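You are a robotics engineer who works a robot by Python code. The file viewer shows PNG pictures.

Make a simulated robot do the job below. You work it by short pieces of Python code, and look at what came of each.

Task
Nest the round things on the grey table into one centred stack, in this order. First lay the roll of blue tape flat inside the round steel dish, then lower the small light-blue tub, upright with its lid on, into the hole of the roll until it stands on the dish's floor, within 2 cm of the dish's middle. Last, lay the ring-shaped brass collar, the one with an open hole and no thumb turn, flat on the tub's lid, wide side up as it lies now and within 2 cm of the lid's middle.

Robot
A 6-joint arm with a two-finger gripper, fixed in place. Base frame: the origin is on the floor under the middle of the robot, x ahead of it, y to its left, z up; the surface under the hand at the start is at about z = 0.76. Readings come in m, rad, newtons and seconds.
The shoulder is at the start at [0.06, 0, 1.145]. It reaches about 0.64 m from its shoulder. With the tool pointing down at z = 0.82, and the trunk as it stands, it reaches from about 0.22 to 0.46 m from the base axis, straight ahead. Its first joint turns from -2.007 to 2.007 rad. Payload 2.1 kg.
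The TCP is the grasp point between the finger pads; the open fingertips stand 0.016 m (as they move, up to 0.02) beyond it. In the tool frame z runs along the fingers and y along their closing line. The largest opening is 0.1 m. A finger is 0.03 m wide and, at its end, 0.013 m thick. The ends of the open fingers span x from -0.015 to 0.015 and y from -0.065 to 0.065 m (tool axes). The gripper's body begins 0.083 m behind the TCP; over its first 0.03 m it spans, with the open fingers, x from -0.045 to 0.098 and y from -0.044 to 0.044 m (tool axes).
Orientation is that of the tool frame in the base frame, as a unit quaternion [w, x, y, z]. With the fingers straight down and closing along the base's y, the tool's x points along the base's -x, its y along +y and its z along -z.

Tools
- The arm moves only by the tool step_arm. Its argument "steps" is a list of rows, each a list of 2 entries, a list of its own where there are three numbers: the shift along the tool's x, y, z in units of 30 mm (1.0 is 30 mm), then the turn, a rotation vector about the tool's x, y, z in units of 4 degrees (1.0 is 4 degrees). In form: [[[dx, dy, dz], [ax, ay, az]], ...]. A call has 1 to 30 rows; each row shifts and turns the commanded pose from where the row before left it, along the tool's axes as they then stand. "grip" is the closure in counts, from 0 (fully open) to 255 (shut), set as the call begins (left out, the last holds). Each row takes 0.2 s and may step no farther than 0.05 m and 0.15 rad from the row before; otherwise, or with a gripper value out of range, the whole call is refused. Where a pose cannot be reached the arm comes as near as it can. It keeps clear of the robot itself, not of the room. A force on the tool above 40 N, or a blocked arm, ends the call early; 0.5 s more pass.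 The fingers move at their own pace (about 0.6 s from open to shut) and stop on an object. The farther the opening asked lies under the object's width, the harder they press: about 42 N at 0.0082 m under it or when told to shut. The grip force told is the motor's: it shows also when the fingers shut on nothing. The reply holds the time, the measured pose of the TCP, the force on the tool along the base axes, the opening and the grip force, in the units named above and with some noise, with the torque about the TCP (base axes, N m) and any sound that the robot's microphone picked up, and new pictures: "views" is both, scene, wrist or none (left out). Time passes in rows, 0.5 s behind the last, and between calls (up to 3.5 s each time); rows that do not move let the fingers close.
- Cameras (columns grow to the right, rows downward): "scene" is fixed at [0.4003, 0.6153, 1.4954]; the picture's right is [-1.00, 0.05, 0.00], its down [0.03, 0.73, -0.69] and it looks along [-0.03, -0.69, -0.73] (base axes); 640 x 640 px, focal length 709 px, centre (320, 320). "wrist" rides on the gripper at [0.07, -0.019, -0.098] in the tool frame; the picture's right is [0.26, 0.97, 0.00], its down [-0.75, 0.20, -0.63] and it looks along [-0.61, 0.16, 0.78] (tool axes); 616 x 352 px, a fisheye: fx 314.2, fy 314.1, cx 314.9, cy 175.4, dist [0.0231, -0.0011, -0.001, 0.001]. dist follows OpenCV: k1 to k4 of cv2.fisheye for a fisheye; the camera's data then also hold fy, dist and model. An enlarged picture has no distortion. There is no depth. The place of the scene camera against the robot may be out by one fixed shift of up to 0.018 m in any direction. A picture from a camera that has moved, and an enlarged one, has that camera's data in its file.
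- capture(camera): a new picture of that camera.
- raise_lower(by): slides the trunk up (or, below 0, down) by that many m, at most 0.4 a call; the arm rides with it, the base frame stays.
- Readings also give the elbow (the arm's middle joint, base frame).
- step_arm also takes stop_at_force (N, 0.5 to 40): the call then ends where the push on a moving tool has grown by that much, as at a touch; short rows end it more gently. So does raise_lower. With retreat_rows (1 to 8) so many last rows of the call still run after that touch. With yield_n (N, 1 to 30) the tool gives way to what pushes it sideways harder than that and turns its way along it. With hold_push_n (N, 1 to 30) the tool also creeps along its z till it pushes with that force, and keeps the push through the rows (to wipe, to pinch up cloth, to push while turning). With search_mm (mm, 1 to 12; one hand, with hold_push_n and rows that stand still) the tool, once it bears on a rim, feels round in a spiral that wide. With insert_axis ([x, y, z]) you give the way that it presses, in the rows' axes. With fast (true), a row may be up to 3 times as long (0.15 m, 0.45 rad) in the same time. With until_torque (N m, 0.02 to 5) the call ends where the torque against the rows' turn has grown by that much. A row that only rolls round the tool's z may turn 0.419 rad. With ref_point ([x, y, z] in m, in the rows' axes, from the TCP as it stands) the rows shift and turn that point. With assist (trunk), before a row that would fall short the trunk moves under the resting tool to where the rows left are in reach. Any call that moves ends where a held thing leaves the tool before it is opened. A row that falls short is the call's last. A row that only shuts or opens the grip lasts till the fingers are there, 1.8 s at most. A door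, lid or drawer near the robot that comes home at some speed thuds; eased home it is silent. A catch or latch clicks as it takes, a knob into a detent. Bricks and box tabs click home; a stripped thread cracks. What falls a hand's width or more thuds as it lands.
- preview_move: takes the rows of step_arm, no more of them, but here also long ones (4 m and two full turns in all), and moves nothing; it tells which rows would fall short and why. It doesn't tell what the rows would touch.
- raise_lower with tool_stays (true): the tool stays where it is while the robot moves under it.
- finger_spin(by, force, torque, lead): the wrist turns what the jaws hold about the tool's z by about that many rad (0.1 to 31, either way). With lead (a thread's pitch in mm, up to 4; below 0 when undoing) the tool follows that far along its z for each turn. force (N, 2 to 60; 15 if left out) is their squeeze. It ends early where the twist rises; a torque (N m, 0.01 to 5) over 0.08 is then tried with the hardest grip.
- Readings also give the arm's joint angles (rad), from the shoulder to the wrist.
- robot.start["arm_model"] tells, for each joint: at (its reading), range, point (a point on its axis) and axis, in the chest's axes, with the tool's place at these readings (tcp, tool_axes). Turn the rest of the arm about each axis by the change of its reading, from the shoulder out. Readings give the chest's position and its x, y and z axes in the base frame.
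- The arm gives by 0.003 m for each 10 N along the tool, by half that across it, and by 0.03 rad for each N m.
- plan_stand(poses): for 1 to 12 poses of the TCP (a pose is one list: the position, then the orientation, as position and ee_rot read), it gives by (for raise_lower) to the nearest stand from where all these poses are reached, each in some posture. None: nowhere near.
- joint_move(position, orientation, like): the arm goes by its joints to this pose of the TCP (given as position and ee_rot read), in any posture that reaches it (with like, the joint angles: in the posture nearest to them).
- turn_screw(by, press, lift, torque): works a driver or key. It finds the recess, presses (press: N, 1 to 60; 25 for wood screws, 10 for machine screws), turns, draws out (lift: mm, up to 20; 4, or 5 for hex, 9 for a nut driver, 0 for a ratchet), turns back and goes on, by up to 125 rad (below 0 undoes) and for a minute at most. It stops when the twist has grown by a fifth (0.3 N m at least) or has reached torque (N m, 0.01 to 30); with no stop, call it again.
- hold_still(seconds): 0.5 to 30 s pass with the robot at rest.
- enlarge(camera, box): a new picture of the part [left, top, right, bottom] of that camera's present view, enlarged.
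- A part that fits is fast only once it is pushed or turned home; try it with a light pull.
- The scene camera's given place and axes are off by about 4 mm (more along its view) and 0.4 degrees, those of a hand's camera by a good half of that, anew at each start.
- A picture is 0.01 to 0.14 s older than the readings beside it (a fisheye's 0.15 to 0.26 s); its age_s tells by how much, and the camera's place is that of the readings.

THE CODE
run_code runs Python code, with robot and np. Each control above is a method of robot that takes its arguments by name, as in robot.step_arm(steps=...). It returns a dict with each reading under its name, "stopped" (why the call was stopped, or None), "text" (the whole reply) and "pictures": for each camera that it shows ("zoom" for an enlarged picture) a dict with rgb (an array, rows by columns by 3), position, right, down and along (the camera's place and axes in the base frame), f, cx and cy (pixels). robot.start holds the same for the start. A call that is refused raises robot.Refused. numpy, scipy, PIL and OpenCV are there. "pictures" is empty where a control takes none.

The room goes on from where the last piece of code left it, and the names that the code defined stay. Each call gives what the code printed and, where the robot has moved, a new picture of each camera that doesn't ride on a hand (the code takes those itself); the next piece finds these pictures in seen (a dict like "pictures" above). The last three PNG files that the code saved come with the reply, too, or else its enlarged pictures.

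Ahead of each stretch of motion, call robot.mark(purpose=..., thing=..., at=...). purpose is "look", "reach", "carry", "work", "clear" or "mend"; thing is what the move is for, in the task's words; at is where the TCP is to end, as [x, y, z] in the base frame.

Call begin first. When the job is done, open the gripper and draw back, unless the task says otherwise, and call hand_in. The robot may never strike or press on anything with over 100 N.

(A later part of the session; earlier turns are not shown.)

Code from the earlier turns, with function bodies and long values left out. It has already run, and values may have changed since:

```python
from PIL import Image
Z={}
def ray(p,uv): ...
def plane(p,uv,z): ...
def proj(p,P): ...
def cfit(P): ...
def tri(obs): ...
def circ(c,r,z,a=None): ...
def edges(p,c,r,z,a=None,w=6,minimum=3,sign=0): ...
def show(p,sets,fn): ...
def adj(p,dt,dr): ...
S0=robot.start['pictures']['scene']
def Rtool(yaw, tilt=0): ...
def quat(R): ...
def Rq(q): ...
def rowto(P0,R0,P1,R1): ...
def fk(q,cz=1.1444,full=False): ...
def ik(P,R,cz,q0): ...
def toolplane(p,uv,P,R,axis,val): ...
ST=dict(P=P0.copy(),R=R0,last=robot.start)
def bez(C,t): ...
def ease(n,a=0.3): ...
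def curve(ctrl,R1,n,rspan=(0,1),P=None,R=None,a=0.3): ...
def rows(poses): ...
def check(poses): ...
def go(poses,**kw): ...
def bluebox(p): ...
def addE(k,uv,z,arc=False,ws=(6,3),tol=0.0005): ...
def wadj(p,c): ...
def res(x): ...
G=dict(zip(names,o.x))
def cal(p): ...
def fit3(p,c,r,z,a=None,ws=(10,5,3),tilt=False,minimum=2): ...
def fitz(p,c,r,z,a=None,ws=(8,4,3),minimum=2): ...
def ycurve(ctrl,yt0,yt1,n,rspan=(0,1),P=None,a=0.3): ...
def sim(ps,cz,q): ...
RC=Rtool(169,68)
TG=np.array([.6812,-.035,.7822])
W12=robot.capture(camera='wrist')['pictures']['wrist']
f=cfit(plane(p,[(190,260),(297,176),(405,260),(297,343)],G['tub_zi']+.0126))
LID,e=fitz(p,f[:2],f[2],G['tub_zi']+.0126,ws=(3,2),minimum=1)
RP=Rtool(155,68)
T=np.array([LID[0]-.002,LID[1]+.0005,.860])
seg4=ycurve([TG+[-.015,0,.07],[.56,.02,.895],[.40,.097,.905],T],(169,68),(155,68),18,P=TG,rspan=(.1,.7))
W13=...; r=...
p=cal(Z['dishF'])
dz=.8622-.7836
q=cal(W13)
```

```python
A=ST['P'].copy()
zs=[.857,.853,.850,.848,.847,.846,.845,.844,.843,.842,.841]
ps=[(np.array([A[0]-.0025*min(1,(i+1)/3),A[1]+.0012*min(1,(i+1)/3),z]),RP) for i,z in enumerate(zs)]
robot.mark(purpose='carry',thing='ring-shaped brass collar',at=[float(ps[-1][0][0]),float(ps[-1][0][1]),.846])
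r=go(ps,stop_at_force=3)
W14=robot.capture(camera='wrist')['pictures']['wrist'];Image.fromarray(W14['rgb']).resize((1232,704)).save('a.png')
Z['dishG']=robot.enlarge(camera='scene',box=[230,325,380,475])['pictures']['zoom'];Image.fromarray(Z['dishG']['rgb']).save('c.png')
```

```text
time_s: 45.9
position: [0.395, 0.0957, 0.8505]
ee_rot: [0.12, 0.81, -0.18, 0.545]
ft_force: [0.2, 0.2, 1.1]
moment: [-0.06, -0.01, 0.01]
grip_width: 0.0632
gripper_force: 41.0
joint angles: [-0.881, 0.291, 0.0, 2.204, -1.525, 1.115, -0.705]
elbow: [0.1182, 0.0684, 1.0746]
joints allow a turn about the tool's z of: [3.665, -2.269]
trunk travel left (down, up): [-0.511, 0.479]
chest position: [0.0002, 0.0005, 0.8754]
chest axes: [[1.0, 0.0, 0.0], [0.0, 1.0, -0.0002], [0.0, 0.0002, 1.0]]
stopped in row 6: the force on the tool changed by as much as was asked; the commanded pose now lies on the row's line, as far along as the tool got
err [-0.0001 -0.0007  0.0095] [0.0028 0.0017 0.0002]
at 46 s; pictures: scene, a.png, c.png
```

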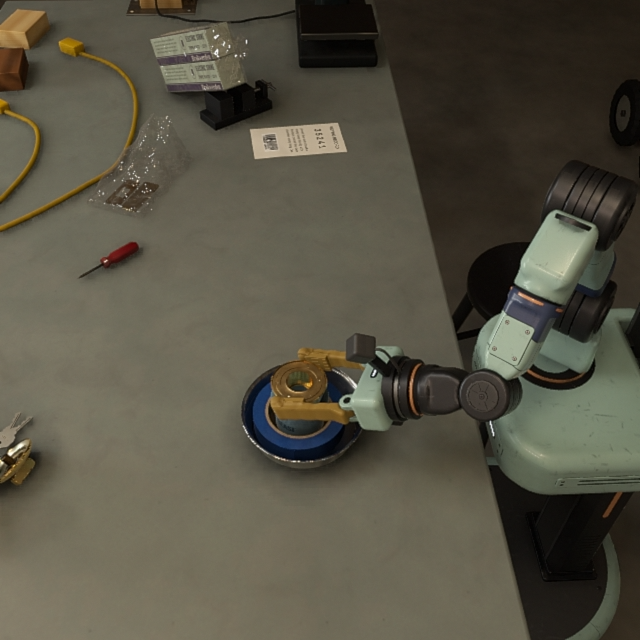

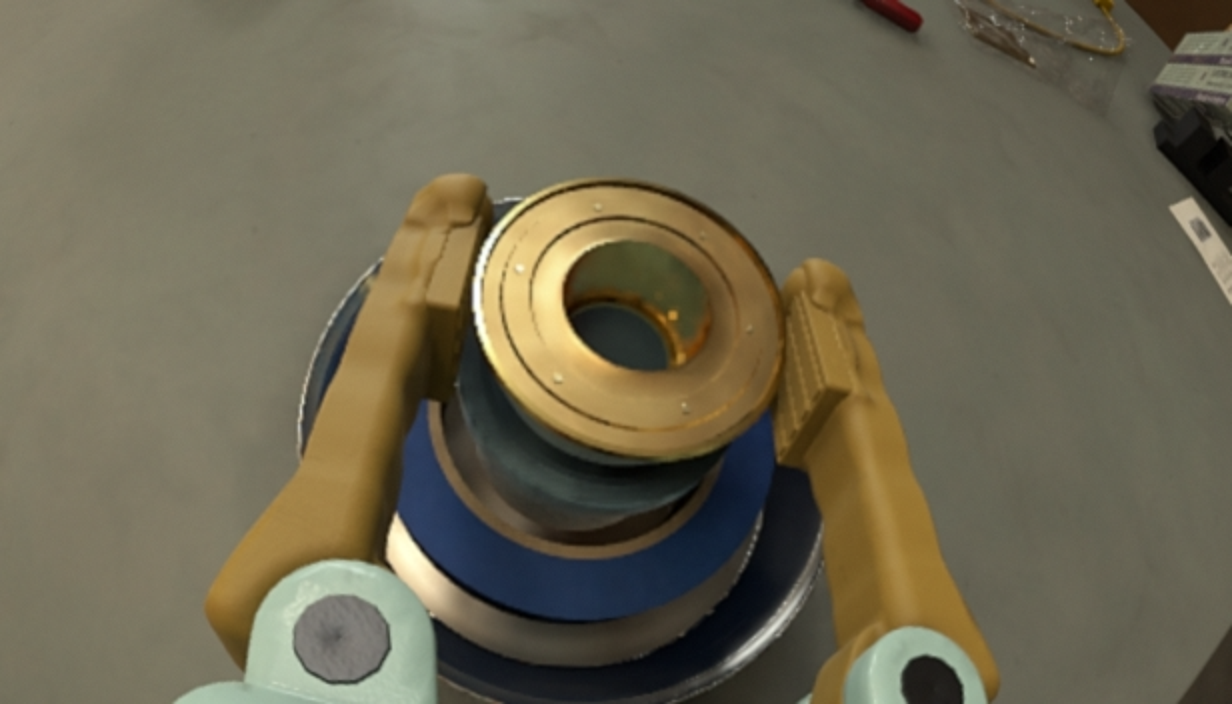

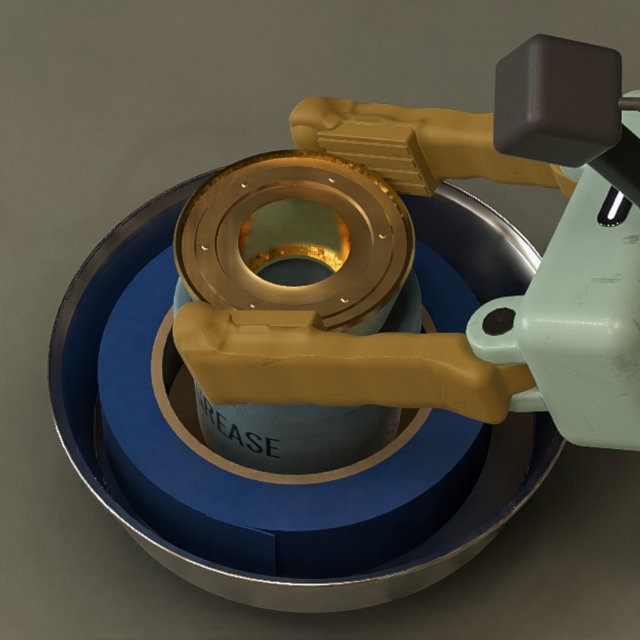

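```python
A=np.array([ps[-1][0][0],ps[-1][0][1],.8505]);ST.update(P=A,R=RP)
T=A+[-.025,0,.115]
out=curve([A+[0,0,.06],T],RP,6)
if check(out):
    robot.mark(purpose='clear',thing='ring-shaped brass collar',at=T.round(4).tolist())
    r=go([(A,RP)],grip=20)
    if r['grip_width']>.08: r=go(out,grip=0)
W15=robot.capture(camera='wrist')['pictures']['wrist'];Image.fromarray(W15['rgb']).resize((1232,704)).save('a.png')
Z['dishH']=robot.enlarge(camera='scene',box=[230,325,380,475])['pictures']['zoom'];Image.fromarray(Z['dishH']['rgb']).save('c.png')
```

```text
rows 6 max step 0.0281 0.0
every row is in reach
time_s: 46.9
position: [0.3962, 0.0966, 0.8504]
ee_rot: [0.12, 0.81, -0.179, 0.546]
ft_force: [-1.0, 0.5, -0.3]
mean force: [0.24, 0.04, 0.06]
moment: [0.0, 0.01, -0.01]
grip_width: 0.0923
gripper_force: 0.1
joint angles: [-0.88, 0.29, 0.0, 2.208, -1.529, 1.114, -0.703]
elbow: [0.1173, 0.0669, 1.0762]
joints allow a turn about the tool's z of: [3.665, -2.269]
trunk travel left (down, up): [-0.511, 0.479]
chest position: [0.0002, 0.0005, 0.8754]
chest axes: [[1.0, 0.0, 0.0], [0.0, 1.0, -0.0002], [0.0, 0.0002, 1.0]]
err [ 0.0011  0.0002 -0.0001] [0.0013 0.0003 0.0021]
time_s: 48.6
position: [0.3692, 0.0966, 0.9648]
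ee_rot: [0.12, 0.81, -0.18, 0.545]
ft_force: [0.0, 0.3, 0.2]
moment: [-0.01, 0.01, -0.02]
grip_width: 0.0996
gripper_force: 0.0
joint angles: [-0.969, -0.035, 0.0, 1.983, -1.26, 1.285, -1.269]
elbow: [0.0745, 0.0211, 1.0944]
joints allow a turn about the tool's z of: [4.189, -1.745]
trunk travel left (down, up): [-0.511, 0.479]
chest position: [0.0002, 0.0005, 0.8754]
chest axes: [[1.0, 0.0, 0.0], [0.0, 1.0, -0.0002], [0.0, 0.0002, 1.0]]
err [-0.0009  0.0002 -0.0007] [0.0028 0.0017 0.0002]
at 49 s; pictures: scene, a.png, c.png
```

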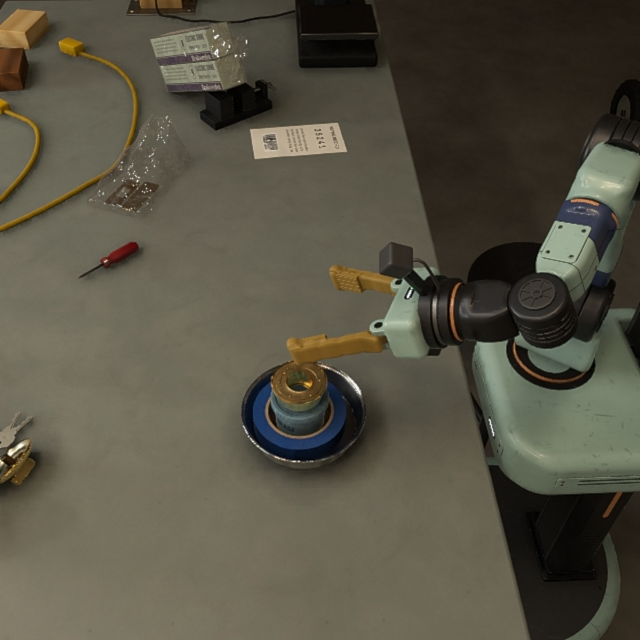

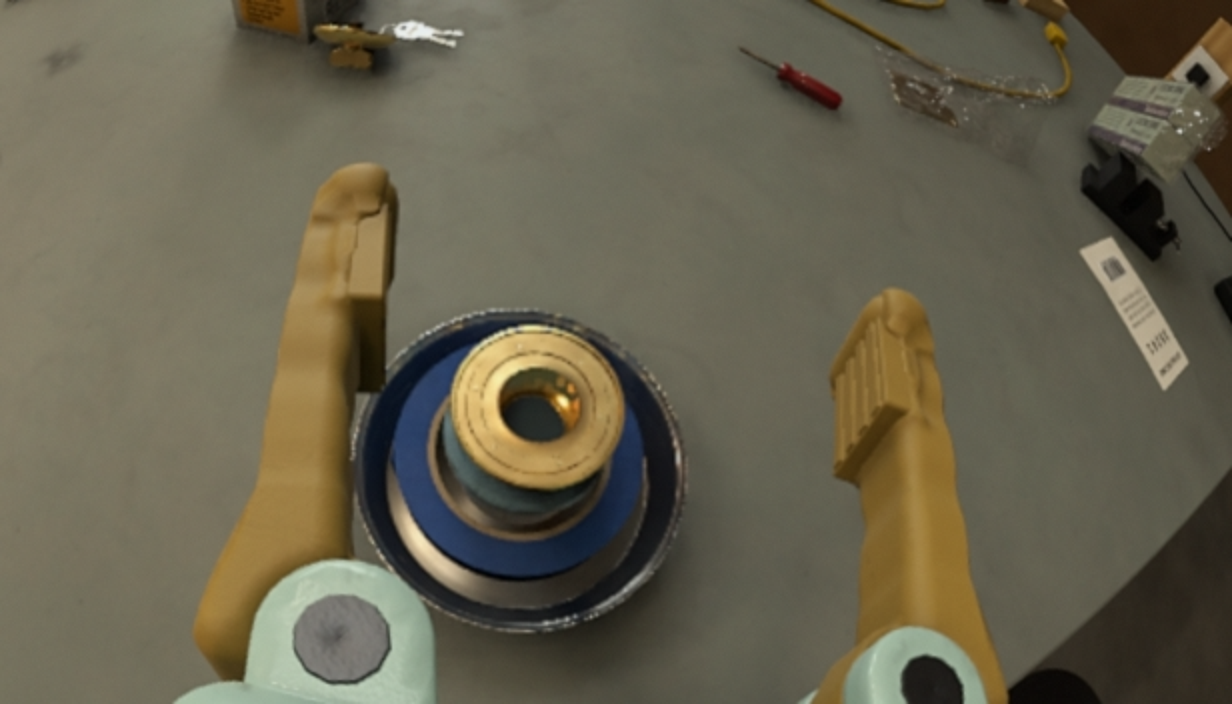

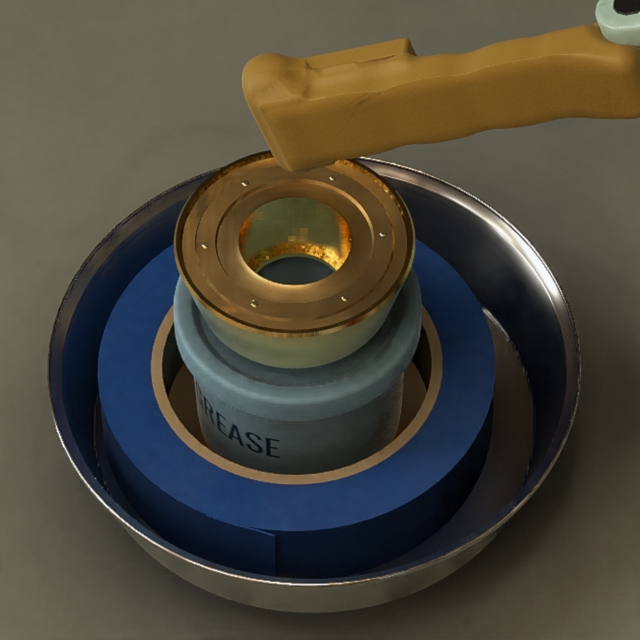

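```python
p=cal(robot.enlarge(camera='scene',box=[230,325,380,475])['pictures']['zoom'])
zc=G['collar_zh']+.0645
c=fitz(p,cfit(plane(p,[(238,241),(295,196),(352,240),(295,285)],zc))[:2],.015,zc,ws=(3,2))[0]
d=fitz(p,(G['dish_x'],G['dish_y']),G['dish_rr'],G['dish_zr'])[0]
l=fitz(p,LID[:2],LID[2],G['tub_zi']+.0126,a=np.linspace(.1,3.0,40),ws=(3,2),minimum=1)[0]
t=fitz(p,(.40,.096),G['tape_ro'],.7995,a=np.linspace(-.5,3.6,50),ws=(5,3))[0]
print('collar',c,'\nlid',l,'\ntape',t,'\ndish',d)
print('collar-lid',np.linalg.norm(c[:2]-l[:2]),'tub-dish',np.linalg.norm(l[:2]-d[:2]),'tape-dish',np.linalg.norm(t[:2]-d[:2]))
S=robot.capture(camera='scene')['pictures']['scene']
Image.fromarray(np.clip(np.abs(S['rgb'].astype(int)-S0['rgb']).max(2)*4,0,255).astype('uint8')).save('c.png')
```

```text
collar [0.4001 0.0926 0.0152 0.0001] 
lid [0.3996 0.0945 0.0294 0.0001] 
tape [0.4002 0.0961 0.056  0.0001] 
dish [0.3953 0.0967 0.0744 0.0003]
collar-lid 0.0020165730273630626 tub-dish 0.004725240688957444 tape-dish 0.0049015739528342145
at 49 s; pictures: c.png
```

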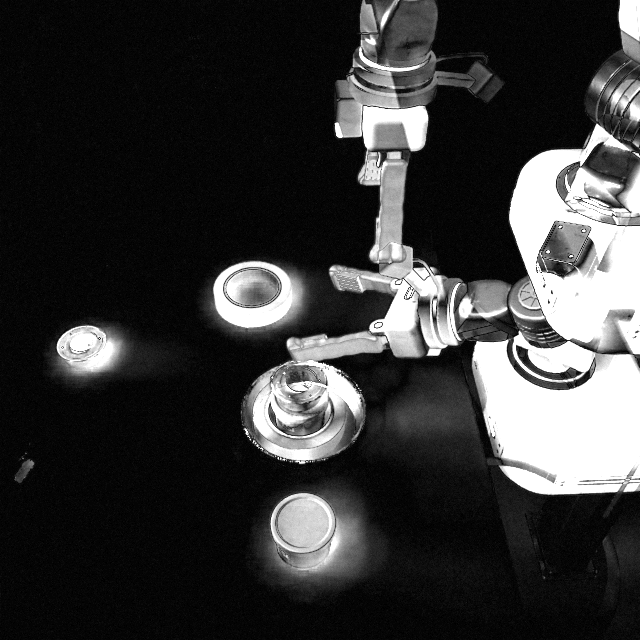

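Request:
hand_in()

```text
Handed in.
```

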